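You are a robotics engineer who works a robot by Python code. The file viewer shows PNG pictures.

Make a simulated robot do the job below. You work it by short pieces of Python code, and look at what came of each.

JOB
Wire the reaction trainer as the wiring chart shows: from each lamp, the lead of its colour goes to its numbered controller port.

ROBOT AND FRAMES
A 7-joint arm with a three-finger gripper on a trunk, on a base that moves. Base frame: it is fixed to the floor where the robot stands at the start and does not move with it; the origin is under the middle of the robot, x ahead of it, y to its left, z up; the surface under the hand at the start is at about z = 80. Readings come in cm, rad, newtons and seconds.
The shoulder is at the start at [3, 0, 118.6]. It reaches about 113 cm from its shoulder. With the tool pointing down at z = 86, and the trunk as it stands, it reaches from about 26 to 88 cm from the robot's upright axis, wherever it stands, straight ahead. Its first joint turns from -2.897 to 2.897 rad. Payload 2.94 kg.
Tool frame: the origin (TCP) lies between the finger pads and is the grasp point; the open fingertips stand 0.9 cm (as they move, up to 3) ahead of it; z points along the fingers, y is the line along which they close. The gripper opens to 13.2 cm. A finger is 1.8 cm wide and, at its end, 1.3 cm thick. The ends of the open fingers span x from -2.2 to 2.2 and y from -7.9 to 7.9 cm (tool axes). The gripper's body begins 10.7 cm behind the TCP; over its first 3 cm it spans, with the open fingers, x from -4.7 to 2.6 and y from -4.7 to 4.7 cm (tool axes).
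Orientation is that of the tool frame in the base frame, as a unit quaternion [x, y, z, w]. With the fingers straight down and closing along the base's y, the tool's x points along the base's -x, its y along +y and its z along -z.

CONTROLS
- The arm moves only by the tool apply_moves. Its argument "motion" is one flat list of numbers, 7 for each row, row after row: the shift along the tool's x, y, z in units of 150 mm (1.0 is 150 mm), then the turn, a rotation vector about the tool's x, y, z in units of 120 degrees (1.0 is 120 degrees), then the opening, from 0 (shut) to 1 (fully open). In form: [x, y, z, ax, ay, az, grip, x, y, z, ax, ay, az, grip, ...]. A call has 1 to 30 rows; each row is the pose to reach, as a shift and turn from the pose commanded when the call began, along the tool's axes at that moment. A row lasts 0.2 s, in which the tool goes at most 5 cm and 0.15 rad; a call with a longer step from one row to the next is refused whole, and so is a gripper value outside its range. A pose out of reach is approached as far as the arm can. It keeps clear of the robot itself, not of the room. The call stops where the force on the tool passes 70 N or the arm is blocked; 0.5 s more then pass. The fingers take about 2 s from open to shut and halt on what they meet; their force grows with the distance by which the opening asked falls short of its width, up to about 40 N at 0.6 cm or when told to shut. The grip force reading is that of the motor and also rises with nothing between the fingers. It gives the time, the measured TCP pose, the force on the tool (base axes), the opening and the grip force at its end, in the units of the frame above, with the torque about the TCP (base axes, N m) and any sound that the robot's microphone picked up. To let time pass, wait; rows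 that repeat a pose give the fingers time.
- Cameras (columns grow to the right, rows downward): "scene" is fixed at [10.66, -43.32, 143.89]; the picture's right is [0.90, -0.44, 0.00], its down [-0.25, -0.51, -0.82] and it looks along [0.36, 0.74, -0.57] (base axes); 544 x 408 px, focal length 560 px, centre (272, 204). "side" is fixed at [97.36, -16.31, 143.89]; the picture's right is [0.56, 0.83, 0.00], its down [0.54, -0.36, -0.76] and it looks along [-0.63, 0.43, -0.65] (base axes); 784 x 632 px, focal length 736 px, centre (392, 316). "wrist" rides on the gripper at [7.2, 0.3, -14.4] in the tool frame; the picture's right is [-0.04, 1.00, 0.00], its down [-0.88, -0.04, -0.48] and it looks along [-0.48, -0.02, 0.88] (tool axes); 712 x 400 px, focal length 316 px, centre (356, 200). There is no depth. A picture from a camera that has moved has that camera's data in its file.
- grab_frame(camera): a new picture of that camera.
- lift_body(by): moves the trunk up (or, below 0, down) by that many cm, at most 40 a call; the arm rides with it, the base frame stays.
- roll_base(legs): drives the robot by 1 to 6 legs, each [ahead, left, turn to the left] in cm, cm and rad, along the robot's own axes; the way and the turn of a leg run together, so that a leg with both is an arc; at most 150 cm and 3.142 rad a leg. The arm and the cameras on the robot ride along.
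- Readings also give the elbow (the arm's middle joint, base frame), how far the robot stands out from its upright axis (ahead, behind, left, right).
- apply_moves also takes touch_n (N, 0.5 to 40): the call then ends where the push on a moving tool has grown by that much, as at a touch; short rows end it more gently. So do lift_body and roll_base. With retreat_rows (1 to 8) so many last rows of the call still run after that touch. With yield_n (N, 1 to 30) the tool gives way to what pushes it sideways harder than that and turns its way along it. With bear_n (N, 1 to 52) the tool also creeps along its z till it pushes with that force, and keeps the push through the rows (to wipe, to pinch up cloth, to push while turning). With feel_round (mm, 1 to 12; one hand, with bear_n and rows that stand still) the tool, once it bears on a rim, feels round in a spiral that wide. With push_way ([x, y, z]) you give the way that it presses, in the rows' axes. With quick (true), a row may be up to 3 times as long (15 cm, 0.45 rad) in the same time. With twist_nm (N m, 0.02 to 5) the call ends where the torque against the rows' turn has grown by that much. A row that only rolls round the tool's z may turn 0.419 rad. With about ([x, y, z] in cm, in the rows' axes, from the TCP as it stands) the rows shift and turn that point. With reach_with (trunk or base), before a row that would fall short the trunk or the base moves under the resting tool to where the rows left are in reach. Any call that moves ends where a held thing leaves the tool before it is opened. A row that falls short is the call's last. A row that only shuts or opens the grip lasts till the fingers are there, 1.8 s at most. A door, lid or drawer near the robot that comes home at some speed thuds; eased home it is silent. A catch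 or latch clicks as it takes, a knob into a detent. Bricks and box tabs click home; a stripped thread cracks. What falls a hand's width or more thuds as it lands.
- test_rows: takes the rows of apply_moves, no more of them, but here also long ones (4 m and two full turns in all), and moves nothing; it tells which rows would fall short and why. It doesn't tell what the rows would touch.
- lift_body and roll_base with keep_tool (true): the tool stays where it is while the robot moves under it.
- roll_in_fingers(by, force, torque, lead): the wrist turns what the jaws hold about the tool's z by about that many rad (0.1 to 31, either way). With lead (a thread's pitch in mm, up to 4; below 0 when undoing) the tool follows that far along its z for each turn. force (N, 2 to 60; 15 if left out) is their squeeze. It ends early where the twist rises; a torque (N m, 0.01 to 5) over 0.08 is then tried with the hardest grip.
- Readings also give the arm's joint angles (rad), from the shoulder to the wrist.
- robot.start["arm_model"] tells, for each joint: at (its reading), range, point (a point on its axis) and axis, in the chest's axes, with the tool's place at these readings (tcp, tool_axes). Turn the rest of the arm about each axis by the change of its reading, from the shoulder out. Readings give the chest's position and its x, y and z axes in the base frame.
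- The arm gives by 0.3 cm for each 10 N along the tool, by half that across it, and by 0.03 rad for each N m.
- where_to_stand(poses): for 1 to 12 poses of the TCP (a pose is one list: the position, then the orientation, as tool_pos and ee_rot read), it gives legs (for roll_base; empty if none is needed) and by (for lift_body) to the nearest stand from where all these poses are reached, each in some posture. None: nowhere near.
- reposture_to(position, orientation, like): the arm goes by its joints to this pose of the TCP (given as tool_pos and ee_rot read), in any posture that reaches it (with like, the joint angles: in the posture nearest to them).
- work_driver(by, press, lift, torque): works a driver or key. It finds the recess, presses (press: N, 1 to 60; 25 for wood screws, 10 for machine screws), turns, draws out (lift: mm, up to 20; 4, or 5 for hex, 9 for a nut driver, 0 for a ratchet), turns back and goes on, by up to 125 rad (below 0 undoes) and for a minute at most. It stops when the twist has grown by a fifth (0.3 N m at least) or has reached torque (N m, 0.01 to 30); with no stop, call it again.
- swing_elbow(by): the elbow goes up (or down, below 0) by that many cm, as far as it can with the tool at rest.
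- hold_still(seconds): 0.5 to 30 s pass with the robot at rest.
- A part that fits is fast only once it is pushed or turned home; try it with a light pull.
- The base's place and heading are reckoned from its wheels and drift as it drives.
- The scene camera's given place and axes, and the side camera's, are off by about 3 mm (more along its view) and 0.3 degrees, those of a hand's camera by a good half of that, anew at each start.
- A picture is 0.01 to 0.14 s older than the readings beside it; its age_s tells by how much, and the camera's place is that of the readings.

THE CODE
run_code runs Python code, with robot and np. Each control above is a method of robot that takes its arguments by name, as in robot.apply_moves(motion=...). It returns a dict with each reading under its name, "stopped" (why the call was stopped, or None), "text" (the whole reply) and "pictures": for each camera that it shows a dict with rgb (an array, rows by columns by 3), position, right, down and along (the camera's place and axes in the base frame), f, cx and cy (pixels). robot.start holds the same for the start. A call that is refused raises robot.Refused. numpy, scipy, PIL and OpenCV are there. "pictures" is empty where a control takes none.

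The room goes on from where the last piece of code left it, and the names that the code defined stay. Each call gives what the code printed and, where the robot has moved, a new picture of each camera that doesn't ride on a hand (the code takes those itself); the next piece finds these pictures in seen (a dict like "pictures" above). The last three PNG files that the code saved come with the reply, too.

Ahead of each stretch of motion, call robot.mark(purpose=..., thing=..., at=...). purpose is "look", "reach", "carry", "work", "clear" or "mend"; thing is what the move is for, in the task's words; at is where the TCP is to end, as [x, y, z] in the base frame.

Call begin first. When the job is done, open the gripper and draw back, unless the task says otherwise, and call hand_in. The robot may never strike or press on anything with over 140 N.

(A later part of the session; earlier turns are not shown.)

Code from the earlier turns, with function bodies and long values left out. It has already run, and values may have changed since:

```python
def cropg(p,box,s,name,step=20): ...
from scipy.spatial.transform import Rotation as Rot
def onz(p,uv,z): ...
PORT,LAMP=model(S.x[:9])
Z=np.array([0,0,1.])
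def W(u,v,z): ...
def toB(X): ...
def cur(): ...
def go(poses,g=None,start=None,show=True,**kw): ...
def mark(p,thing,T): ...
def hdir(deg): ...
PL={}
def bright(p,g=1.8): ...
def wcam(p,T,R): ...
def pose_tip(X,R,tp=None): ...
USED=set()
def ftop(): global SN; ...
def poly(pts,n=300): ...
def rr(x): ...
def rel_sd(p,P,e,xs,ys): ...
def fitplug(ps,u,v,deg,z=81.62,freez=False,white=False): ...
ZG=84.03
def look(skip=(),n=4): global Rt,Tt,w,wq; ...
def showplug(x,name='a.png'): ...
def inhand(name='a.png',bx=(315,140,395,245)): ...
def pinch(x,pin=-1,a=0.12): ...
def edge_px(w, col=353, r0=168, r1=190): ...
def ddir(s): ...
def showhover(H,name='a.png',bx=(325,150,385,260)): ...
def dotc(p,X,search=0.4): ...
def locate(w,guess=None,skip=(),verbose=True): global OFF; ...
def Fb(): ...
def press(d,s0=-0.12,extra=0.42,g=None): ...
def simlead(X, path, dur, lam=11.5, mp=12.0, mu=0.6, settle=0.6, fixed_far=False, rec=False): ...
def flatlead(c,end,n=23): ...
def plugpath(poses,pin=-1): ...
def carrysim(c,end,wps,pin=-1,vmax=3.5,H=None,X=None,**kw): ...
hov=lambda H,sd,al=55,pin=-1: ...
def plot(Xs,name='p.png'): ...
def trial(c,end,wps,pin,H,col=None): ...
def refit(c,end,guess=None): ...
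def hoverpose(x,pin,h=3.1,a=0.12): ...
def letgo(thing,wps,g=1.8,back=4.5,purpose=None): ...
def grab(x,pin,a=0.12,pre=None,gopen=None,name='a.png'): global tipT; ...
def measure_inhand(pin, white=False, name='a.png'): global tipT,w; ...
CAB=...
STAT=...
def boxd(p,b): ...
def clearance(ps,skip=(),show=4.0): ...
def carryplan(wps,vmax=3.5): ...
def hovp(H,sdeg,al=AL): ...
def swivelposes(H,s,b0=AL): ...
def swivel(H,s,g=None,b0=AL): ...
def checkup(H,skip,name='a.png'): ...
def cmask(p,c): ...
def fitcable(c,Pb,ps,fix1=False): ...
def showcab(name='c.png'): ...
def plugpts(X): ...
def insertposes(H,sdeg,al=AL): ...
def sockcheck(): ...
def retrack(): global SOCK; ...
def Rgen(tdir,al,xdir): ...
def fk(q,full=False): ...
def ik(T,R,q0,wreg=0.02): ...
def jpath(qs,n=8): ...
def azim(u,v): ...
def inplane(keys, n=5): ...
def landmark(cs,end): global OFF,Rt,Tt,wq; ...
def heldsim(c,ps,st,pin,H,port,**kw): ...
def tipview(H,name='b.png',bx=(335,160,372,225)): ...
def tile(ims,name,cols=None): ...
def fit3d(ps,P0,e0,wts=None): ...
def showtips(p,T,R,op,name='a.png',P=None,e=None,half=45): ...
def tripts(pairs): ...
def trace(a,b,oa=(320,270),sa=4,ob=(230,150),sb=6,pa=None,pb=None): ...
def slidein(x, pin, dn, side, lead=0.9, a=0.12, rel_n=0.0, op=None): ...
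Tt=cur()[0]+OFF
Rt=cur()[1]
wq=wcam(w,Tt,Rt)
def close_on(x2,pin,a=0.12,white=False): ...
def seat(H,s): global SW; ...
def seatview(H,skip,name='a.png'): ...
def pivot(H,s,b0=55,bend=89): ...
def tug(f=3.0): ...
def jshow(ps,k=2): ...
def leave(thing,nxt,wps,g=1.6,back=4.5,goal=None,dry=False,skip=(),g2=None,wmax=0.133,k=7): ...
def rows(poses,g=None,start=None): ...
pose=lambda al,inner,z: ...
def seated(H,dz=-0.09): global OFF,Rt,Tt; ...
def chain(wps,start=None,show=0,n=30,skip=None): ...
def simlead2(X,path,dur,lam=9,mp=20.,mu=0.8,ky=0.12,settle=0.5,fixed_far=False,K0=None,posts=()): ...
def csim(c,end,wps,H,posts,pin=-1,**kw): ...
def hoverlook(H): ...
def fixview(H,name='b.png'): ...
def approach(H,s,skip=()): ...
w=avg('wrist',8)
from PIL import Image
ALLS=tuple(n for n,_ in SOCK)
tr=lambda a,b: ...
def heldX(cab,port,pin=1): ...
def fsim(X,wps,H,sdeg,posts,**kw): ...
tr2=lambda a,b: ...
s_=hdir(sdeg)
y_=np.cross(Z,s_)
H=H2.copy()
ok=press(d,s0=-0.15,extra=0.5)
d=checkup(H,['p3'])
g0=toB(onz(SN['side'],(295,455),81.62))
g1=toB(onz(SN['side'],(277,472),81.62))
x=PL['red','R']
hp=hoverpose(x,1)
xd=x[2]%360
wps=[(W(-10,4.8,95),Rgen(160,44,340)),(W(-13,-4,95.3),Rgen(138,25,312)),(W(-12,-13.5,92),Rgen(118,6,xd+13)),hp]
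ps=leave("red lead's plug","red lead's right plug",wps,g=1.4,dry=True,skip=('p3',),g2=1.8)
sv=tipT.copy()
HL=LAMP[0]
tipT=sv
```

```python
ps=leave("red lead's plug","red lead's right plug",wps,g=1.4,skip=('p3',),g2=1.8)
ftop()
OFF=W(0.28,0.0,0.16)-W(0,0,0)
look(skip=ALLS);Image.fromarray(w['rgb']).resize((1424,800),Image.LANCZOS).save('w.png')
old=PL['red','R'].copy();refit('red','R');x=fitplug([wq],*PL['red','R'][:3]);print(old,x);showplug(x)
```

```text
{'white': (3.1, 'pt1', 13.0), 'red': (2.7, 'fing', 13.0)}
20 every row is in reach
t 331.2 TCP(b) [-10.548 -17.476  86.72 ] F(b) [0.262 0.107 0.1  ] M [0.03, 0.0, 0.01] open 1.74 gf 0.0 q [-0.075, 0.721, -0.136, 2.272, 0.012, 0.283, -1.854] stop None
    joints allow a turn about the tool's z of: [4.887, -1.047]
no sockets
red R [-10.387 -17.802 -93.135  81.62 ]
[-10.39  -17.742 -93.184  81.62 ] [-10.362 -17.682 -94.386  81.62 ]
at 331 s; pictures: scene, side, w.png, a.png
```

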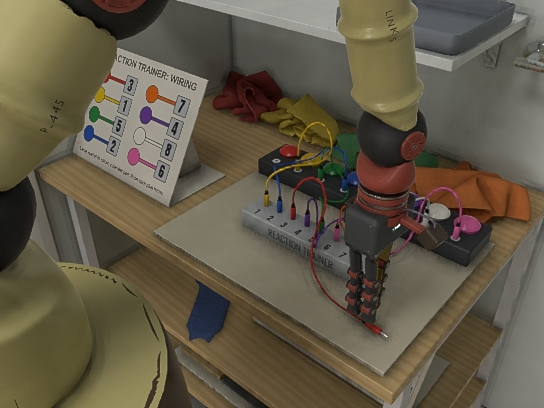

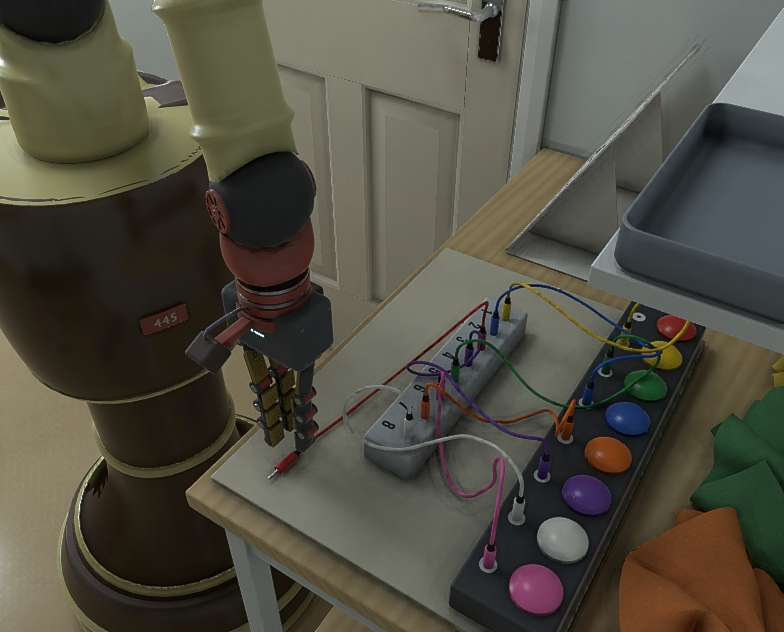

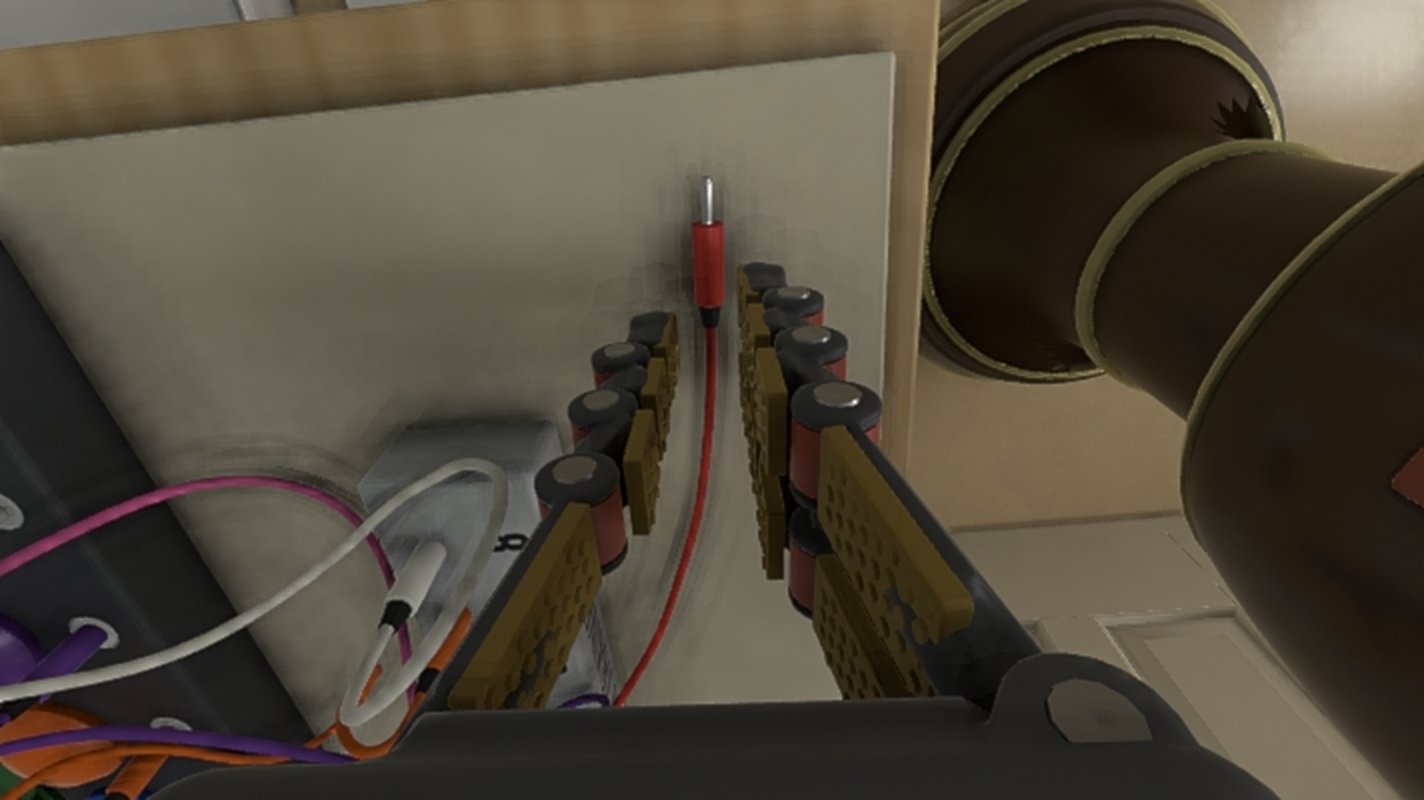

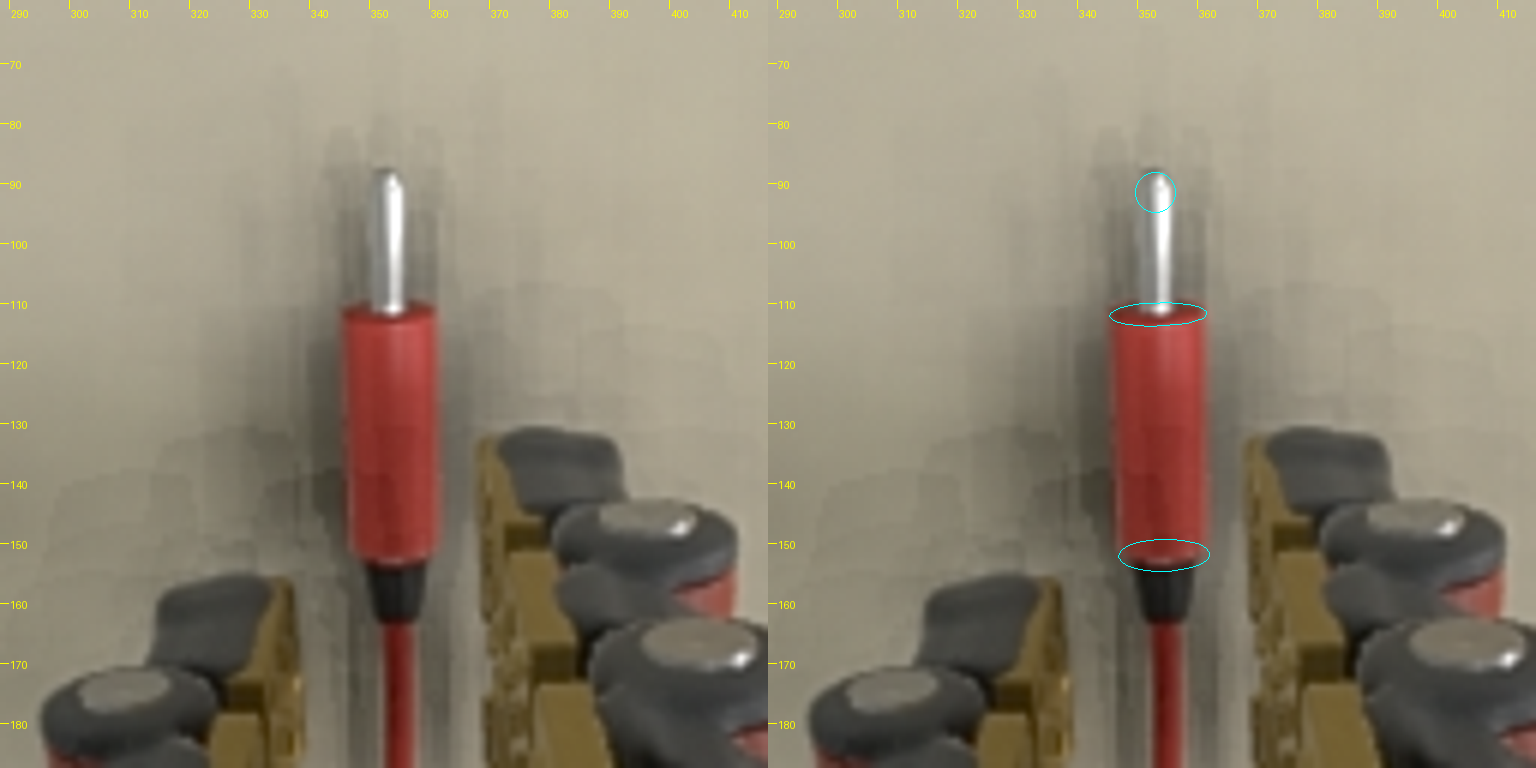

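```python
mark('reach',"red lead's right plug",W(x[0],x[1],ZG))
r=grab(x,1,a=0.12);measure_inhand(1)
```

```text
t 333.8 TCP(b) [-10.585 -17.743  83.72 ] F(b) [-0.364 -0.606  1.9  ] M [-0.08, -0.04, 0.01] open 0.97 gf 25.8 q [-0.073, 0.77, -0.106, 2.253, 0.002, 0.211, -1.82] stop None
    joints allow a turn about the tool's z of: [4.887, -1.222]
edge 173.53200882673264
a 0.16849120517799587 tipT [ 3.968 -0.06   2.4  ]
at 334 s; pictures: scene, side, a.png
```

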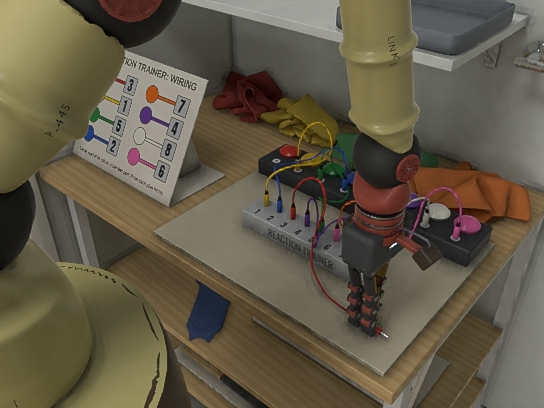

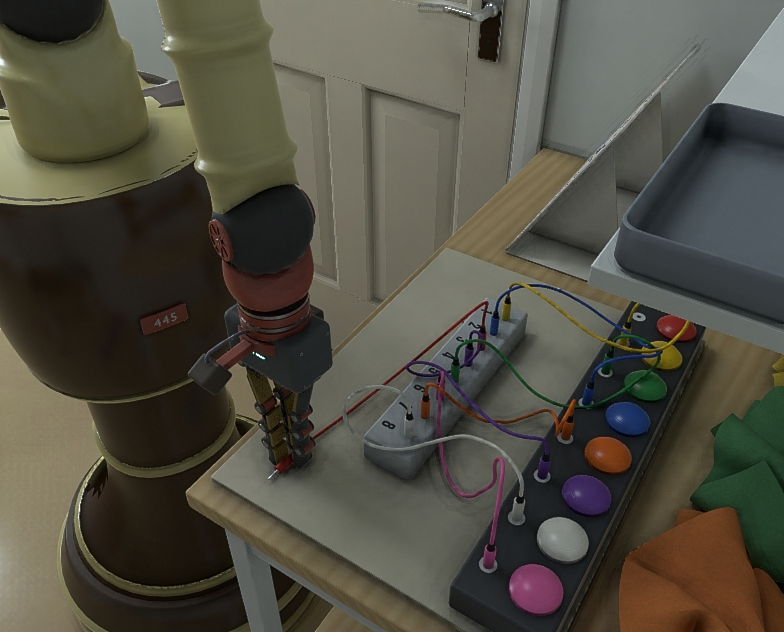

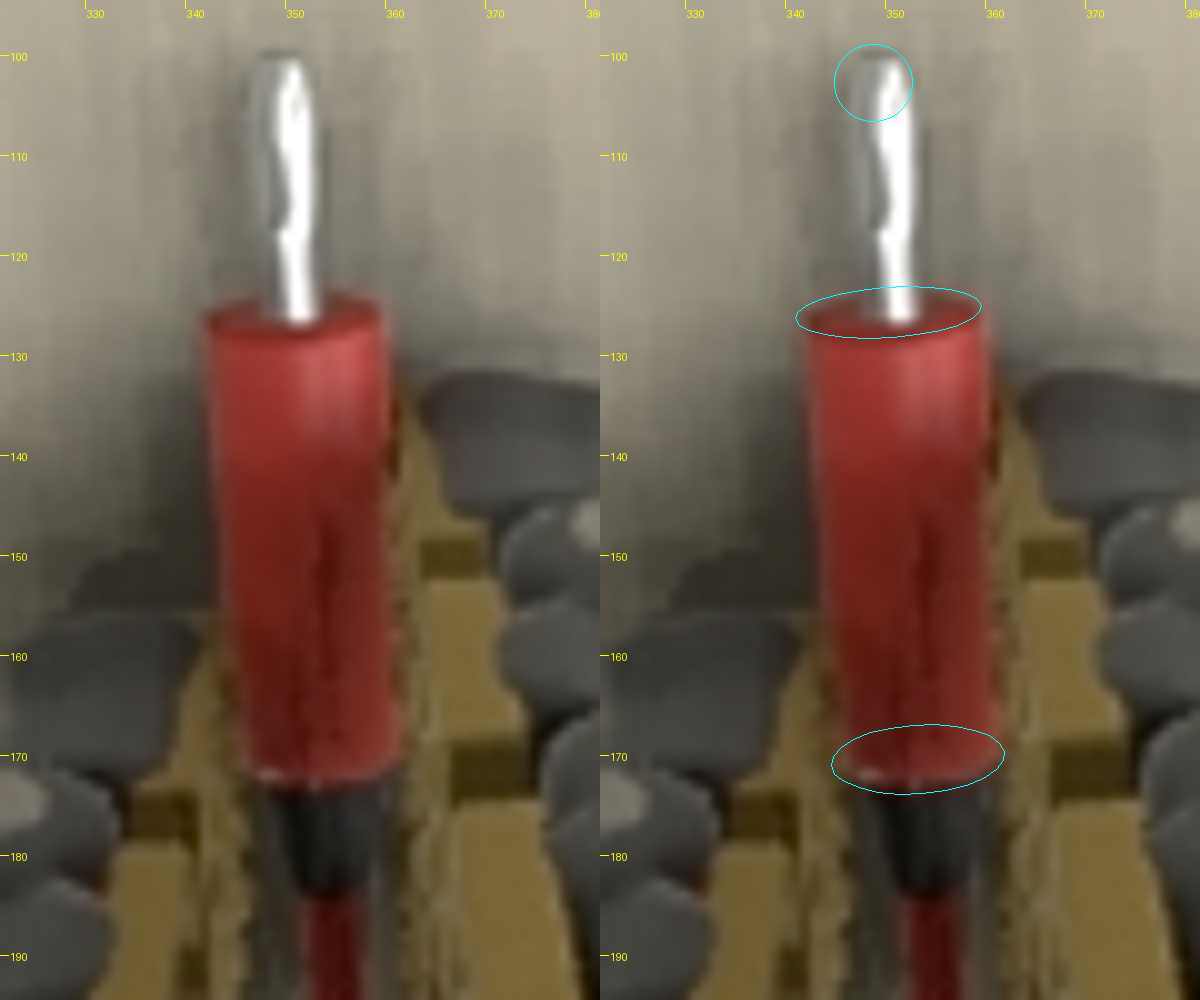

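```python
tipT=np.array([3.94,-0.05,2.4]);H=LAMP[0].copy()
print([j['range'] for j in robot.start['arm_model']['joints']] if 'joints' in robot.start['arm_model'] else robot.start['arm_model'])
for sdeg in (176,180,184):
    s_=hdir(sdeg);y_=np.cross(Z,s_);hp=hovp(H,sdeg);hp=(hp[0]+Z*0.6,hp[1])
    wp=[(W(-11,-12,95),Rgen(118,8,248)),(W(-8,1,104),Rgen(142,25,216)),(W(1,14,105),Rgen(165,42,192)),(W(10.5,19.5,98),Rgen(sdeg-2,53,sdeg+2))]
    ps,st_=carryplan(wp+[hp]);ip=insertposes(H,sdeg);al_=ps+[ip[0],ip[1],ip[3],ip[-1]]
    print(sdeg,len(ps),robot.test_rows(motion=rows(al_,start=st_))['text']);clearance(al_,('red','panel'),show=6)
    if sdeg==180: jshow(al_,3)
```

```text
{'at': [-0.40038, -0.04835, 0.3461, 1.83521, 0.00017, 1.00618, 0.4002], 'range': [[-2.86234, 2.86234], [-1.46608, 2.05949], [-0.45379, 1.65806], [0.03491, 2.56563], [-2.86234, 2.86234], [-2.00713, 2.00713], [-3.00197, 3.00197]], 'point': [[2.68, -0.21, -17.68], [2.62, -0.25, 0.12], [1.56, -0.71, 22.45], [11.2, 3.35, 42.64], [23.54, 8.58, 39.17], [45.46, 17.86, 24.29], [45.5, 17.89, 17.29]], 'axis': [[0.0032, 0.0021, -1.0], [-0.3897, 0.9209, 0.0007], [-0.3897, 0.9209, 0.0007], [-0.3897, 0.9209, 0.0007], [0.7809, 0.3309, -0.5299], [-0.3897, 0.9209, 0.0008], [0.0054, 0.0031, -1.0]], 'slides': [False, False, False, False, False, False, False], 'tcp': [45.6, 17.95, -2.51], 'tool_axes': [[-1.0, -0.0001, -0.0054], [-0.0001, 1.0, 0.0031], [0.0054, 0.0031, -1.0]]}
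176 22 every row is in reach
{'white': (2.6, 'pt1', 0.0), 'blue': (3.9, 'pt1', 25.0), 'yellow': (3.2, 'thumb2', 20.5), 'chart': (3.1, 'body', 25.0), 'l2': (3.0, 'thumb2', 23.0)}
180 22 every row is in reach
{'white': (2.6, 'pt1', 0.0), 'blue': (3.5, 'pt1', 25.0), 'yellow': (3.2, 'thumb2', 23.0), 'chart': (4.0, 'body', 19.5), 'l2': (3.0, 'thumb2', 23.0)}
[-10.3 -17.7  85. ] [-0.08  0.76 -0.12  2.25 -0.    0.24 -1.81]
[-10.9 -14.1  93. ] [-0.2   0.56 -0.15  2.37 -0.26  0.3  -1.23]
[-10.3  -6.8  99.9] [-0.41  0.38 -0.18  2.47 -0.57  0.32 -0.41]
[ -7.9   1.2 104. ] [-0.69  0.35 -0.21  2.48 -0.96  0.43  0.53]
[ -2.6   9.7 104.8] [-0.84  0.43 -0.24  2.44 -1.44  0.42  1.41]
[  4.3  16.6 103.7] [-0.91  0.6  -0.27  2.35 -1.95  0.5   2.2 ]
[11.3 19.8 96.9] [-0.88  0.83 -0.25  2.21 -2.43  0.65  2.81]
[14.3 20.5 90.8] [-0.86  0.99 -0.23  2.1  -2.55  0.72  2.95]
[12.7 20.5 89.5] [-0.88  1.   -0.21  2.12 -2.56  0.76  2.99]
[12.  20.5 88.5] [-0.88  1.07 -0.33  2.19 -2.57  0.78  3.  ]
184 22 every row is in reach
{'white': (2.6, 'pt1', 0.0), 'blue': (3.2, 'pt1', 25.0), 'yellow': (3.3, 'thumb2', 25.0), 'chart': (4.6, 'body', 19.5), 'l2': (3.0, 'thumb2', 23.5)}
at 334 s; pictures: scene, side
```

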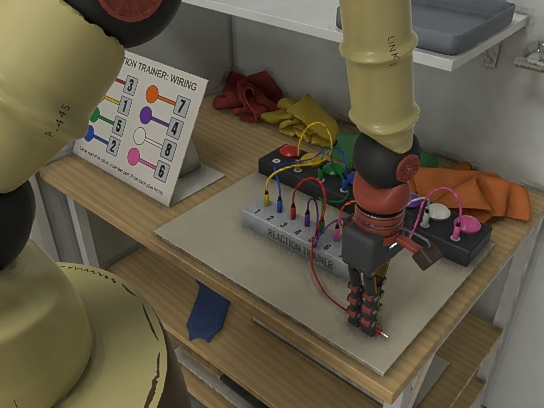

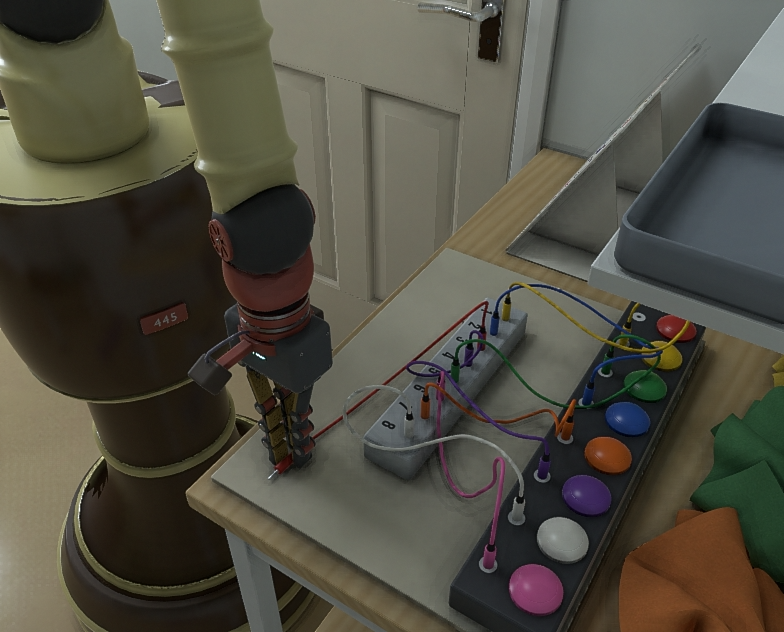

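```python
sdeg=178;s_=hdir(sdeg);y_=np.cross(Z,s_);hp=hovp(H,sdeg);hp=(hp[0]+Z*0.6,hp[1])
wp=[(W(-11.5,-12,95),Rgen(118,8,248)),(W(-9,1,105),Rgen(142,25,216)),(W(0.5,13.5,106),Rgen(165,42,192)),(W(10.5,19,98.5),Rgen(sdeg-1,53,sdeg+3))]
ps,st_=carryplan(wp+[hp]);print(len(ps),robot.test_rows(motion=rows(ps,start=st_))['text']);clearance(ps,('red','panel'),show=8)
print([round(float(np.linalg.norm(toB(T+R@np.array([-0.6,0,2.4]))-[0,4.76,88.1])),1) for T,R in ps])
X0=heldX(CAB['red'],PORT[2]);wire=np.vstack([poly(CAB['blue'],60),poly(CAB['yellow'],60)])
posts=[(0,1.6,89,1.0),(0,-1.6,89,1.0),(0,7.9,88,0.9),(0,11.1,88,0.9),(13.5,14.7,88,1.0)]
res=[(fsim(X0,wp+[hp],H,sdeg,posts,lam=lam,ky=ky),'red') for lam,ky in ((7,.3),(8.5,.3),(8.5,.15))]
plot(res+[(CAB['blue'],'blue'),(CAB['yellow'],'yellow')])
```

```text
23 every row is in reach
{'white': (2.6, 'pt1', 0.0), 'blue': (4.9, 'thumb2', 22.0), 'yellow': (3.2, 'thumb2', 20.5), 'chart': (3.6, 'body', 22.0), 'l2': (3.6, 'thumb2', 22.0)}
[24.8, 24.4, 23.2, 21.7, 20.4, 19.2, 18.5, 18.0, 17.7, 17.3, 16.6, 16.3, 16.5, 17.3, 18.5, 19.5, 20.0, 20.4, 21.0, 21.7, 22.3, 22.7, 22.9]
at 334 s; pictures: scene, side, p.png
```

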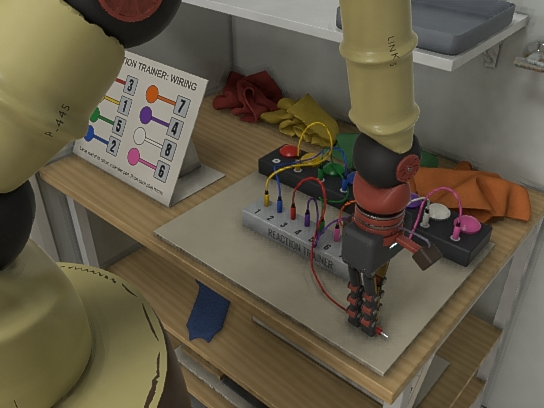

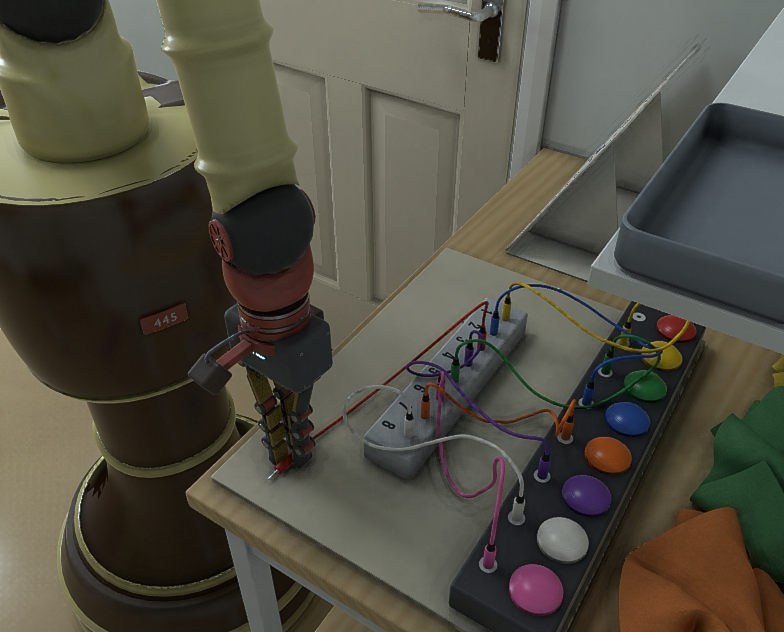

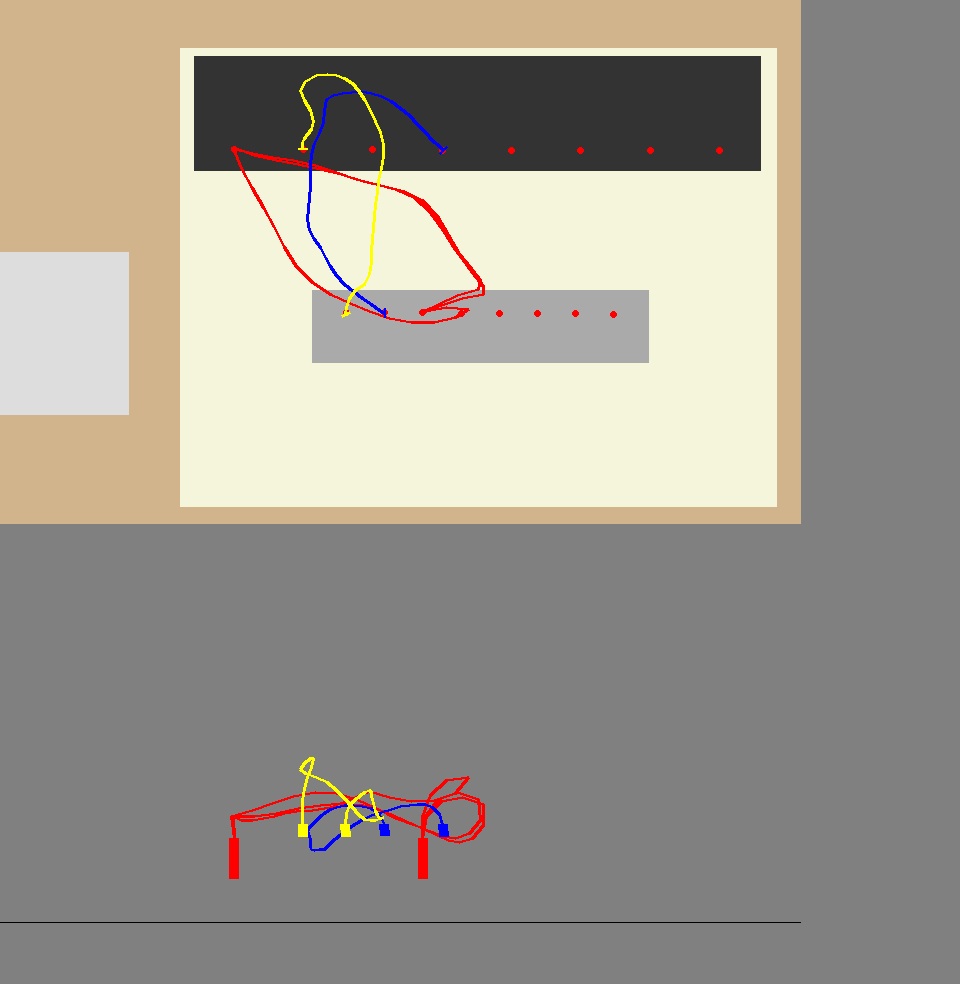

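```python
wp=[(W(-11.5,-12,96),Rgen(118,8,248)),(W(-9,0.5,108.5),Rgen(142,25,216)),(W(1,13,109),Rgen(165,42,192)),(W(10.5,19,99.5),Rgen(sdeg-1,53,sdeg+3))]
ps,st_=carryplan(wp+[hp]);t=robot.test_rows(motion=rows(ps,start=st_))['text'];print(len(ps),t);clearance(ps,('red','panel'),show=8)
if t.startswith('every'):
    mark('carry',"red lead's plug to the red lamp",hp[0]);r=go(ps,start=st_)
    OFF=W(-0.08,-0.22,0.25)-W(0,0,0)
    hoverlook(H);fixview(H)
```

```text
24 every row is in reach
{'white': (2.6, 'pt1', 0.0), 'blue': (4.9, 'thumb2', 23.0), 'yellow': (3.2, 'thumb2', 22.0), 'chart': (3.6, 'body', 23.0), 'l2': (3.6, 'thumb2', 23.0)}
t 339.0 TCP(b) [14.144 20.806 90.74 ] F(b) [ 0.456  0.567 -0.2  ] M [-0.02, -0.01, -0.03] open 0.97 gf 25.5 q [-0.876, 0.73, 0.255, 1.854, -2.487, 0.71, 2.92] stop None
    joints allow a turn about the tool's z of: [0.698, -5.934]
loc ['l1'] dx [-0.007 -0.067 -0.054 -0.     0.     0.   ] res 0.01 TCP [14.031 20.527 90.936] off(b) [-0.113 -0.279  0.196]
tip-hole [-0.2, 0.01, 1.63]
at 339 s; pictures: scene, side, a.png, w.png, b.png
```

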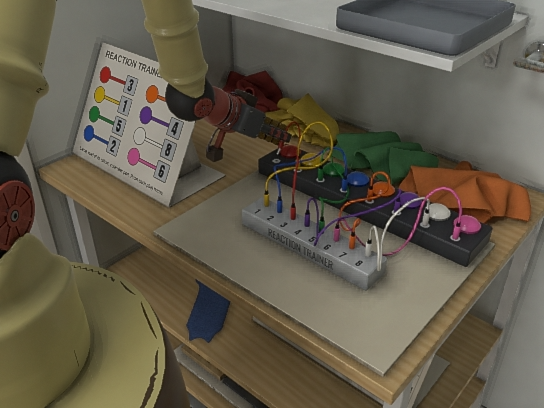

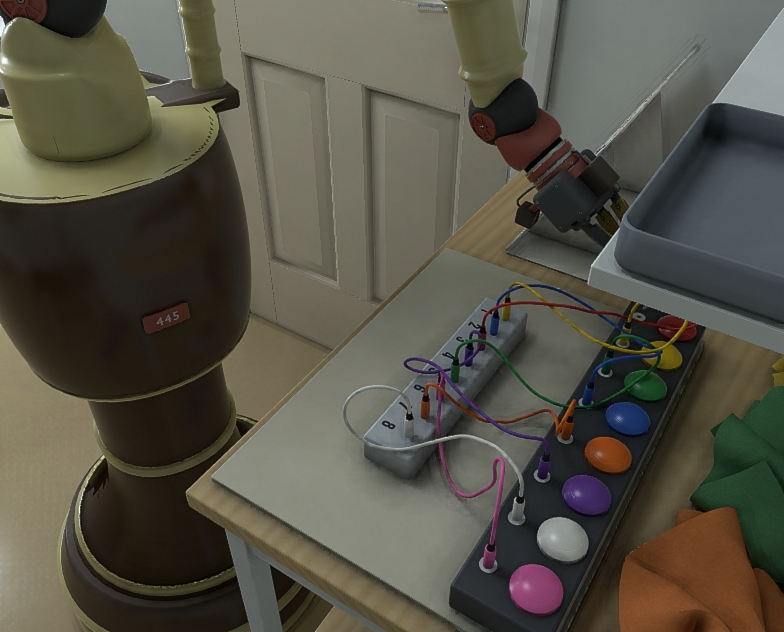

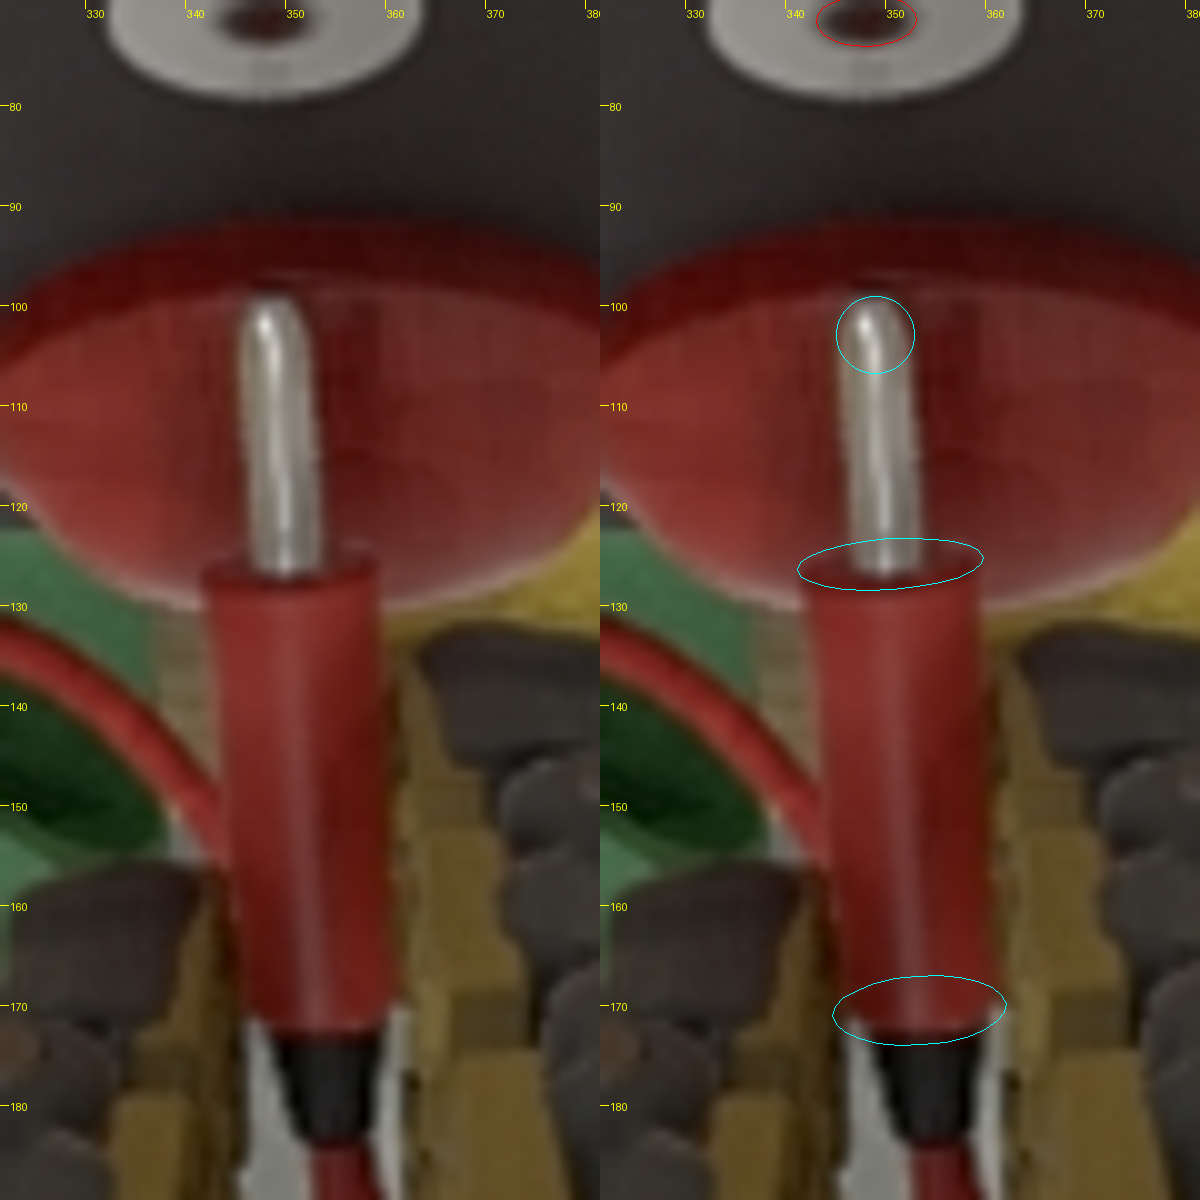

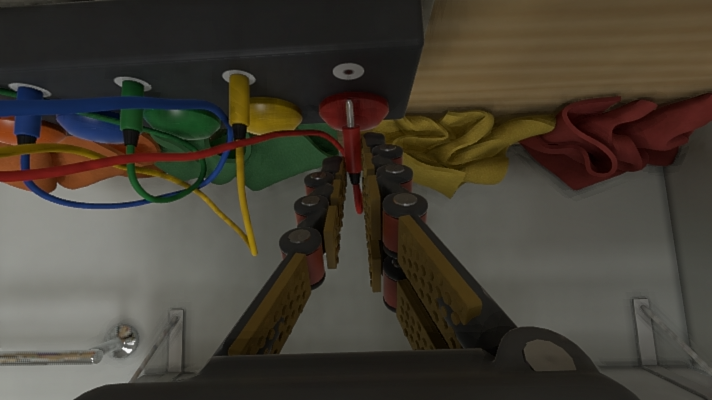

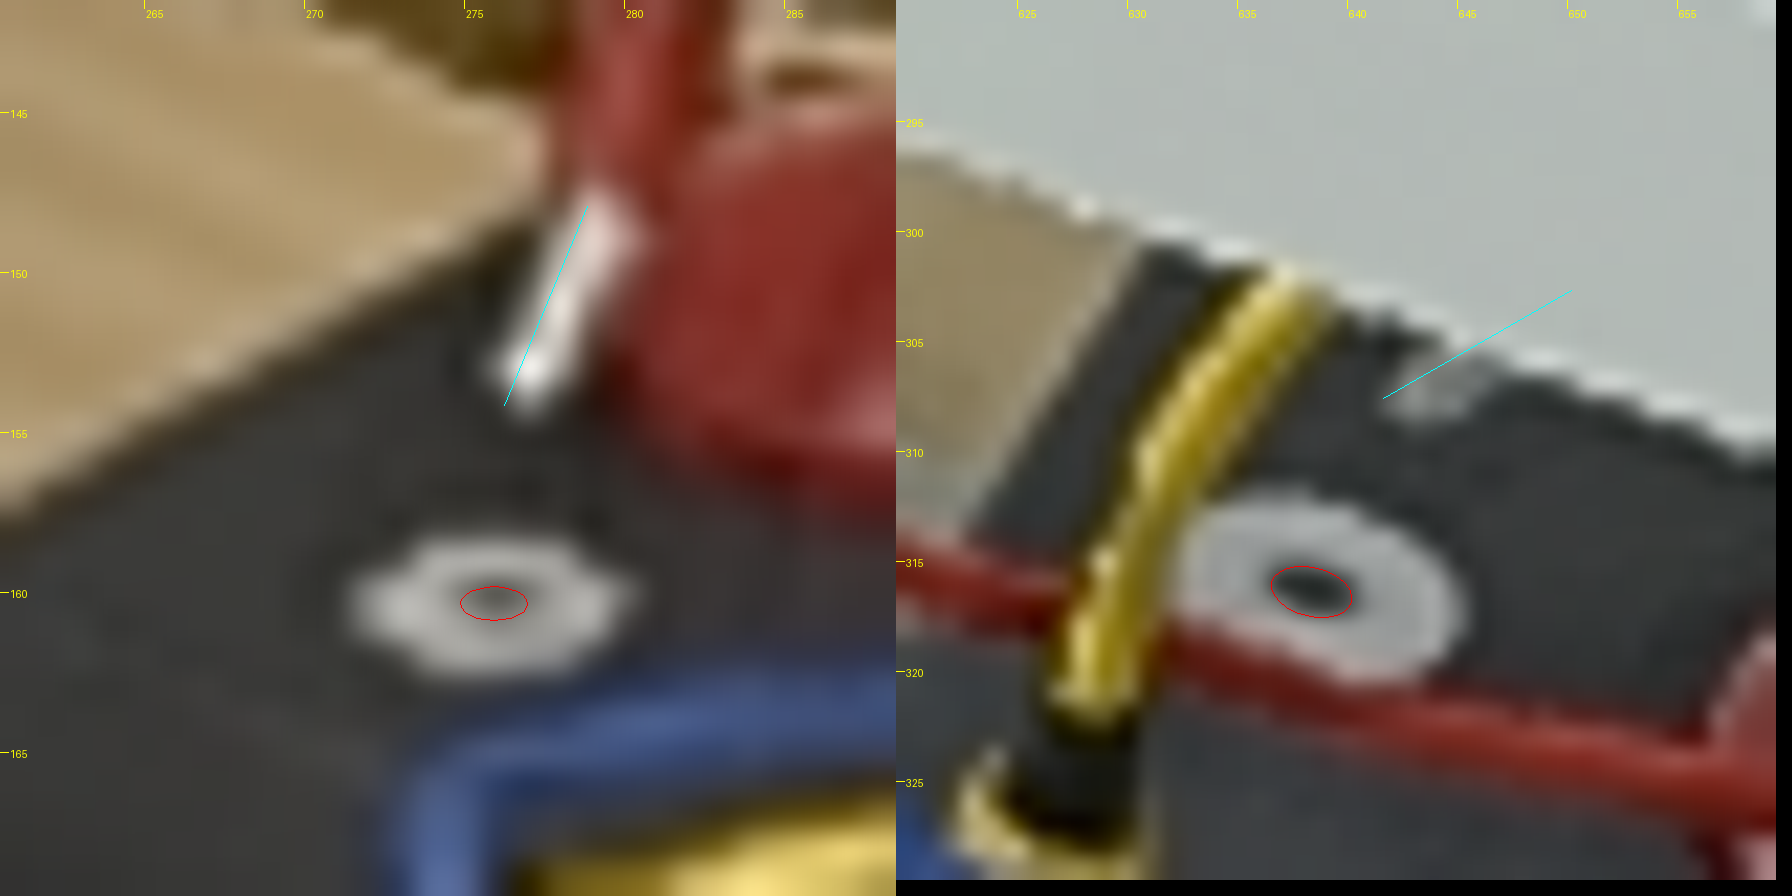

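```python
ry=H-wq['position'];ry/=np.linalg.norm(ry);Tt=Tt+ry*0.14;OFF=Tt-cur()[0]
ip=insertposes(H,sdeg);print(robot.test_rows(motion=rows(ip,start=(Tt,Rt)))['text'])
mark('work',"red lead's plug into the red lamp's socket",ip[-1][0])
approach(H+s_*0.05,s_);print('tip-hole',[round(float((Tt+Rt@tipT-H)@a),2) for a in(s_,y_,Z)]);showhover(H,bx=(322,70,382,190));fixview(H)
```

```text
every row is in reach
t 340.1 TCP(b) [13.831 20.732 89.76 ] F(b) [ 0.97   0.242 -0.5  ] M [0.0, -0.03, 0.02] open 0.97 gf 25.6 q [-0.878, 0.742, 0.265, 1.848, -2.496, 0.723, 2.934] stop None
    joints allow a turn about the tool's z of: [0.0, -5.934]
loc ['l1'] dx [ 0.021  0.037  0.068  0.    -0.    -0.   ] res 0.01 TCP [13.875 20.473 89.957] off(b) [ 0.044 -0.26   0.197]
tip-hole [-0.08, 0.07, 0.65]
tip-hole [-0.03, 0.07, 0.65]
at 340 s; pictures: scene, side, a.png, b.png
```

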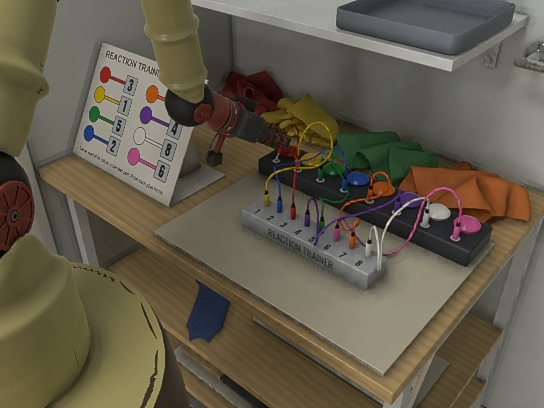

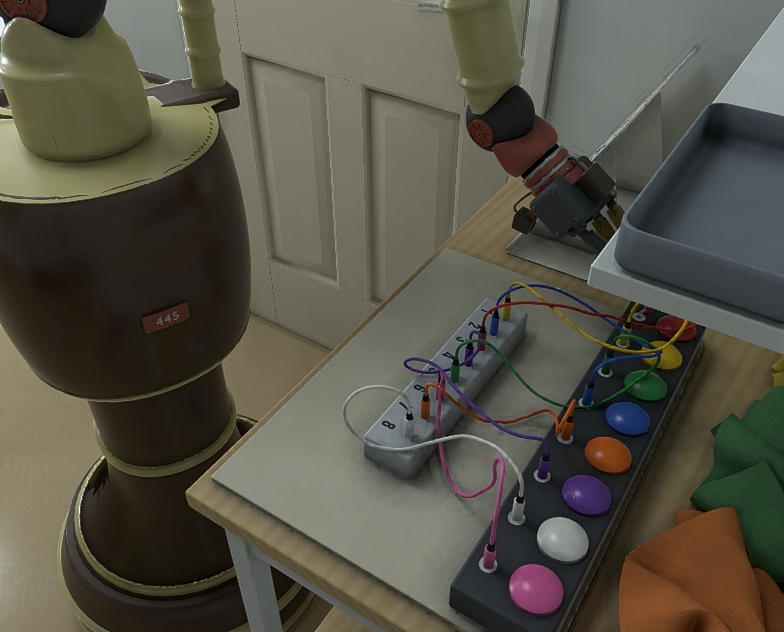

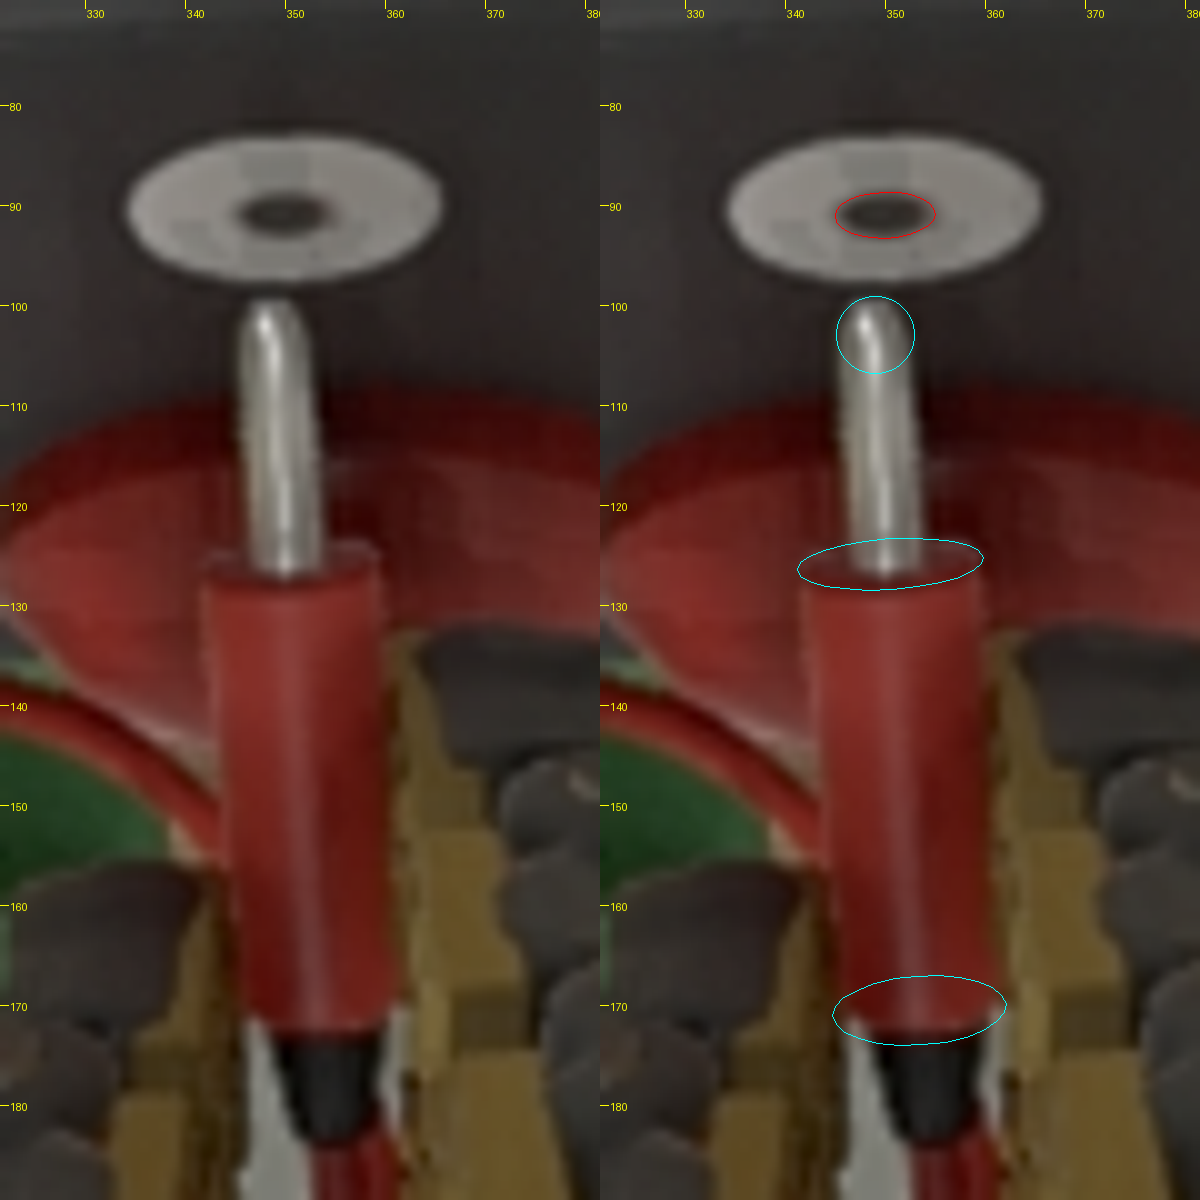

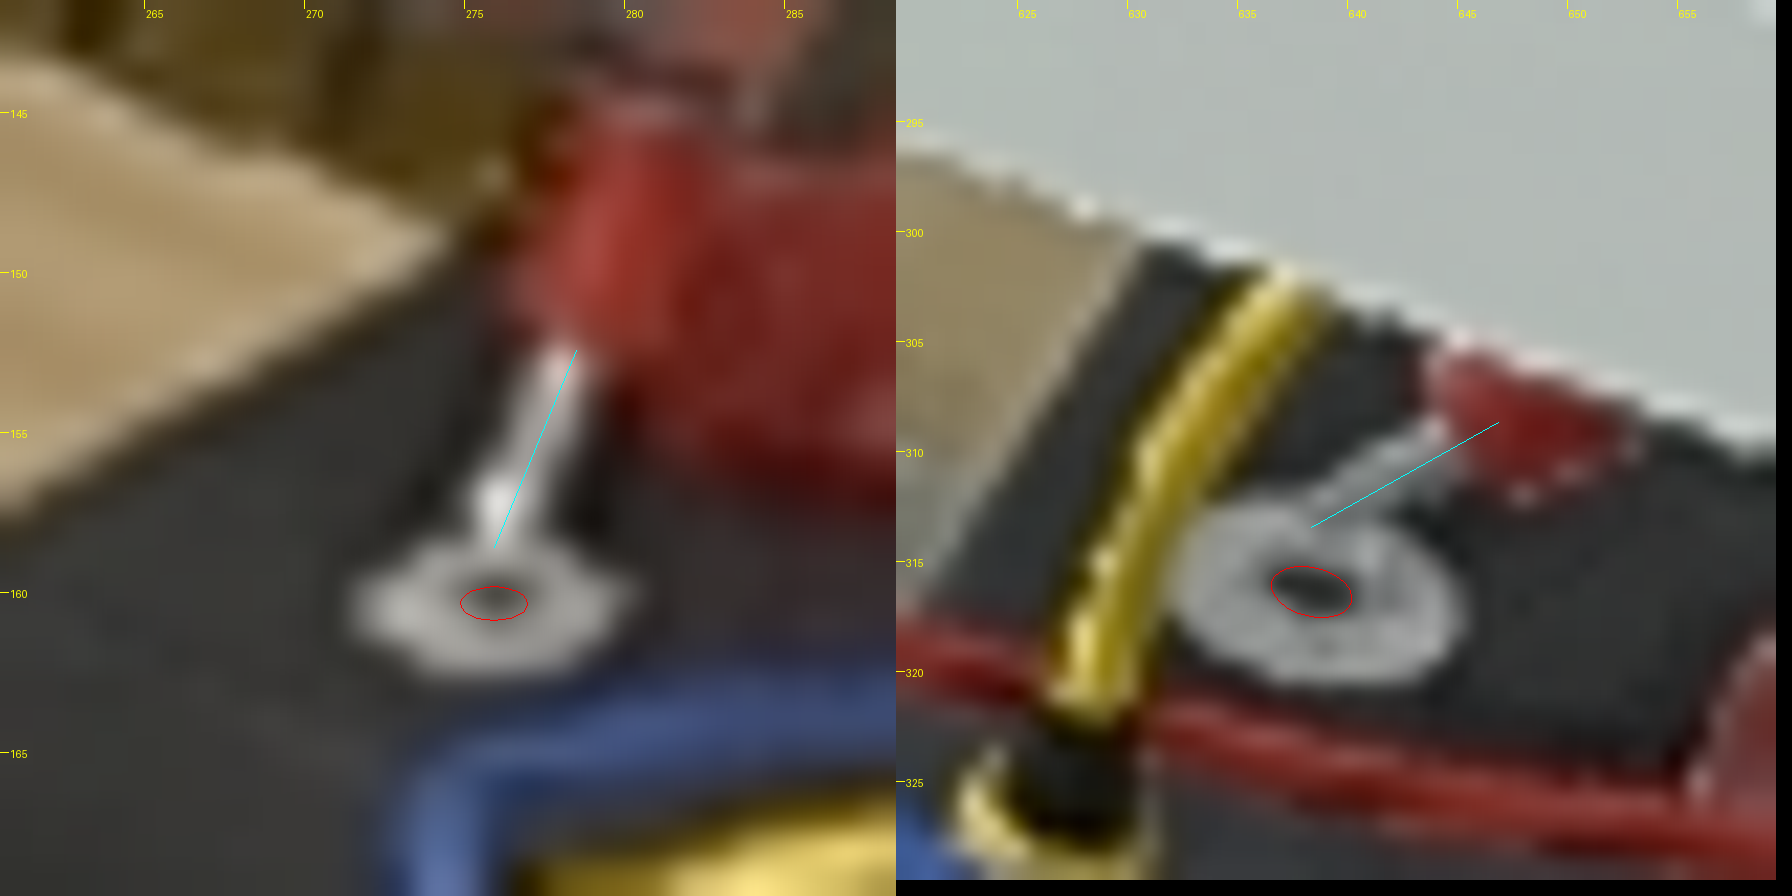

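```python
g=H-s_*0.07-y_*0.01
tips=[g+Z*0.45,g+Z*0.25,g+Z*0.05,g-Z*0.14,g-Z*0.25+s_*0.02]
r=go([pose_tip(t,Rt) for t in tips],start=(Tt,Rt),touch_n=8);seatview(H,['l1']);fixview(H)
```

```text
t 341.4 TCP(b) [13.901 20.822 89.07 ] F(b) [ 2.062 -0.001  3.2  ] M [0.01, -0.07, -0.01] open 0.97 gf 25.6 q [-0.878, 0.757, 0.272, 1.834, -2.501, 0.731, 2.943] stop None
    joints allow a turn about the tool's z of: [0.0, -5.934]
no sockets
tip-hole [-0.11, -0.02, -0.04]
at 341 s; pictures: scene, side, a.png, b.png
```

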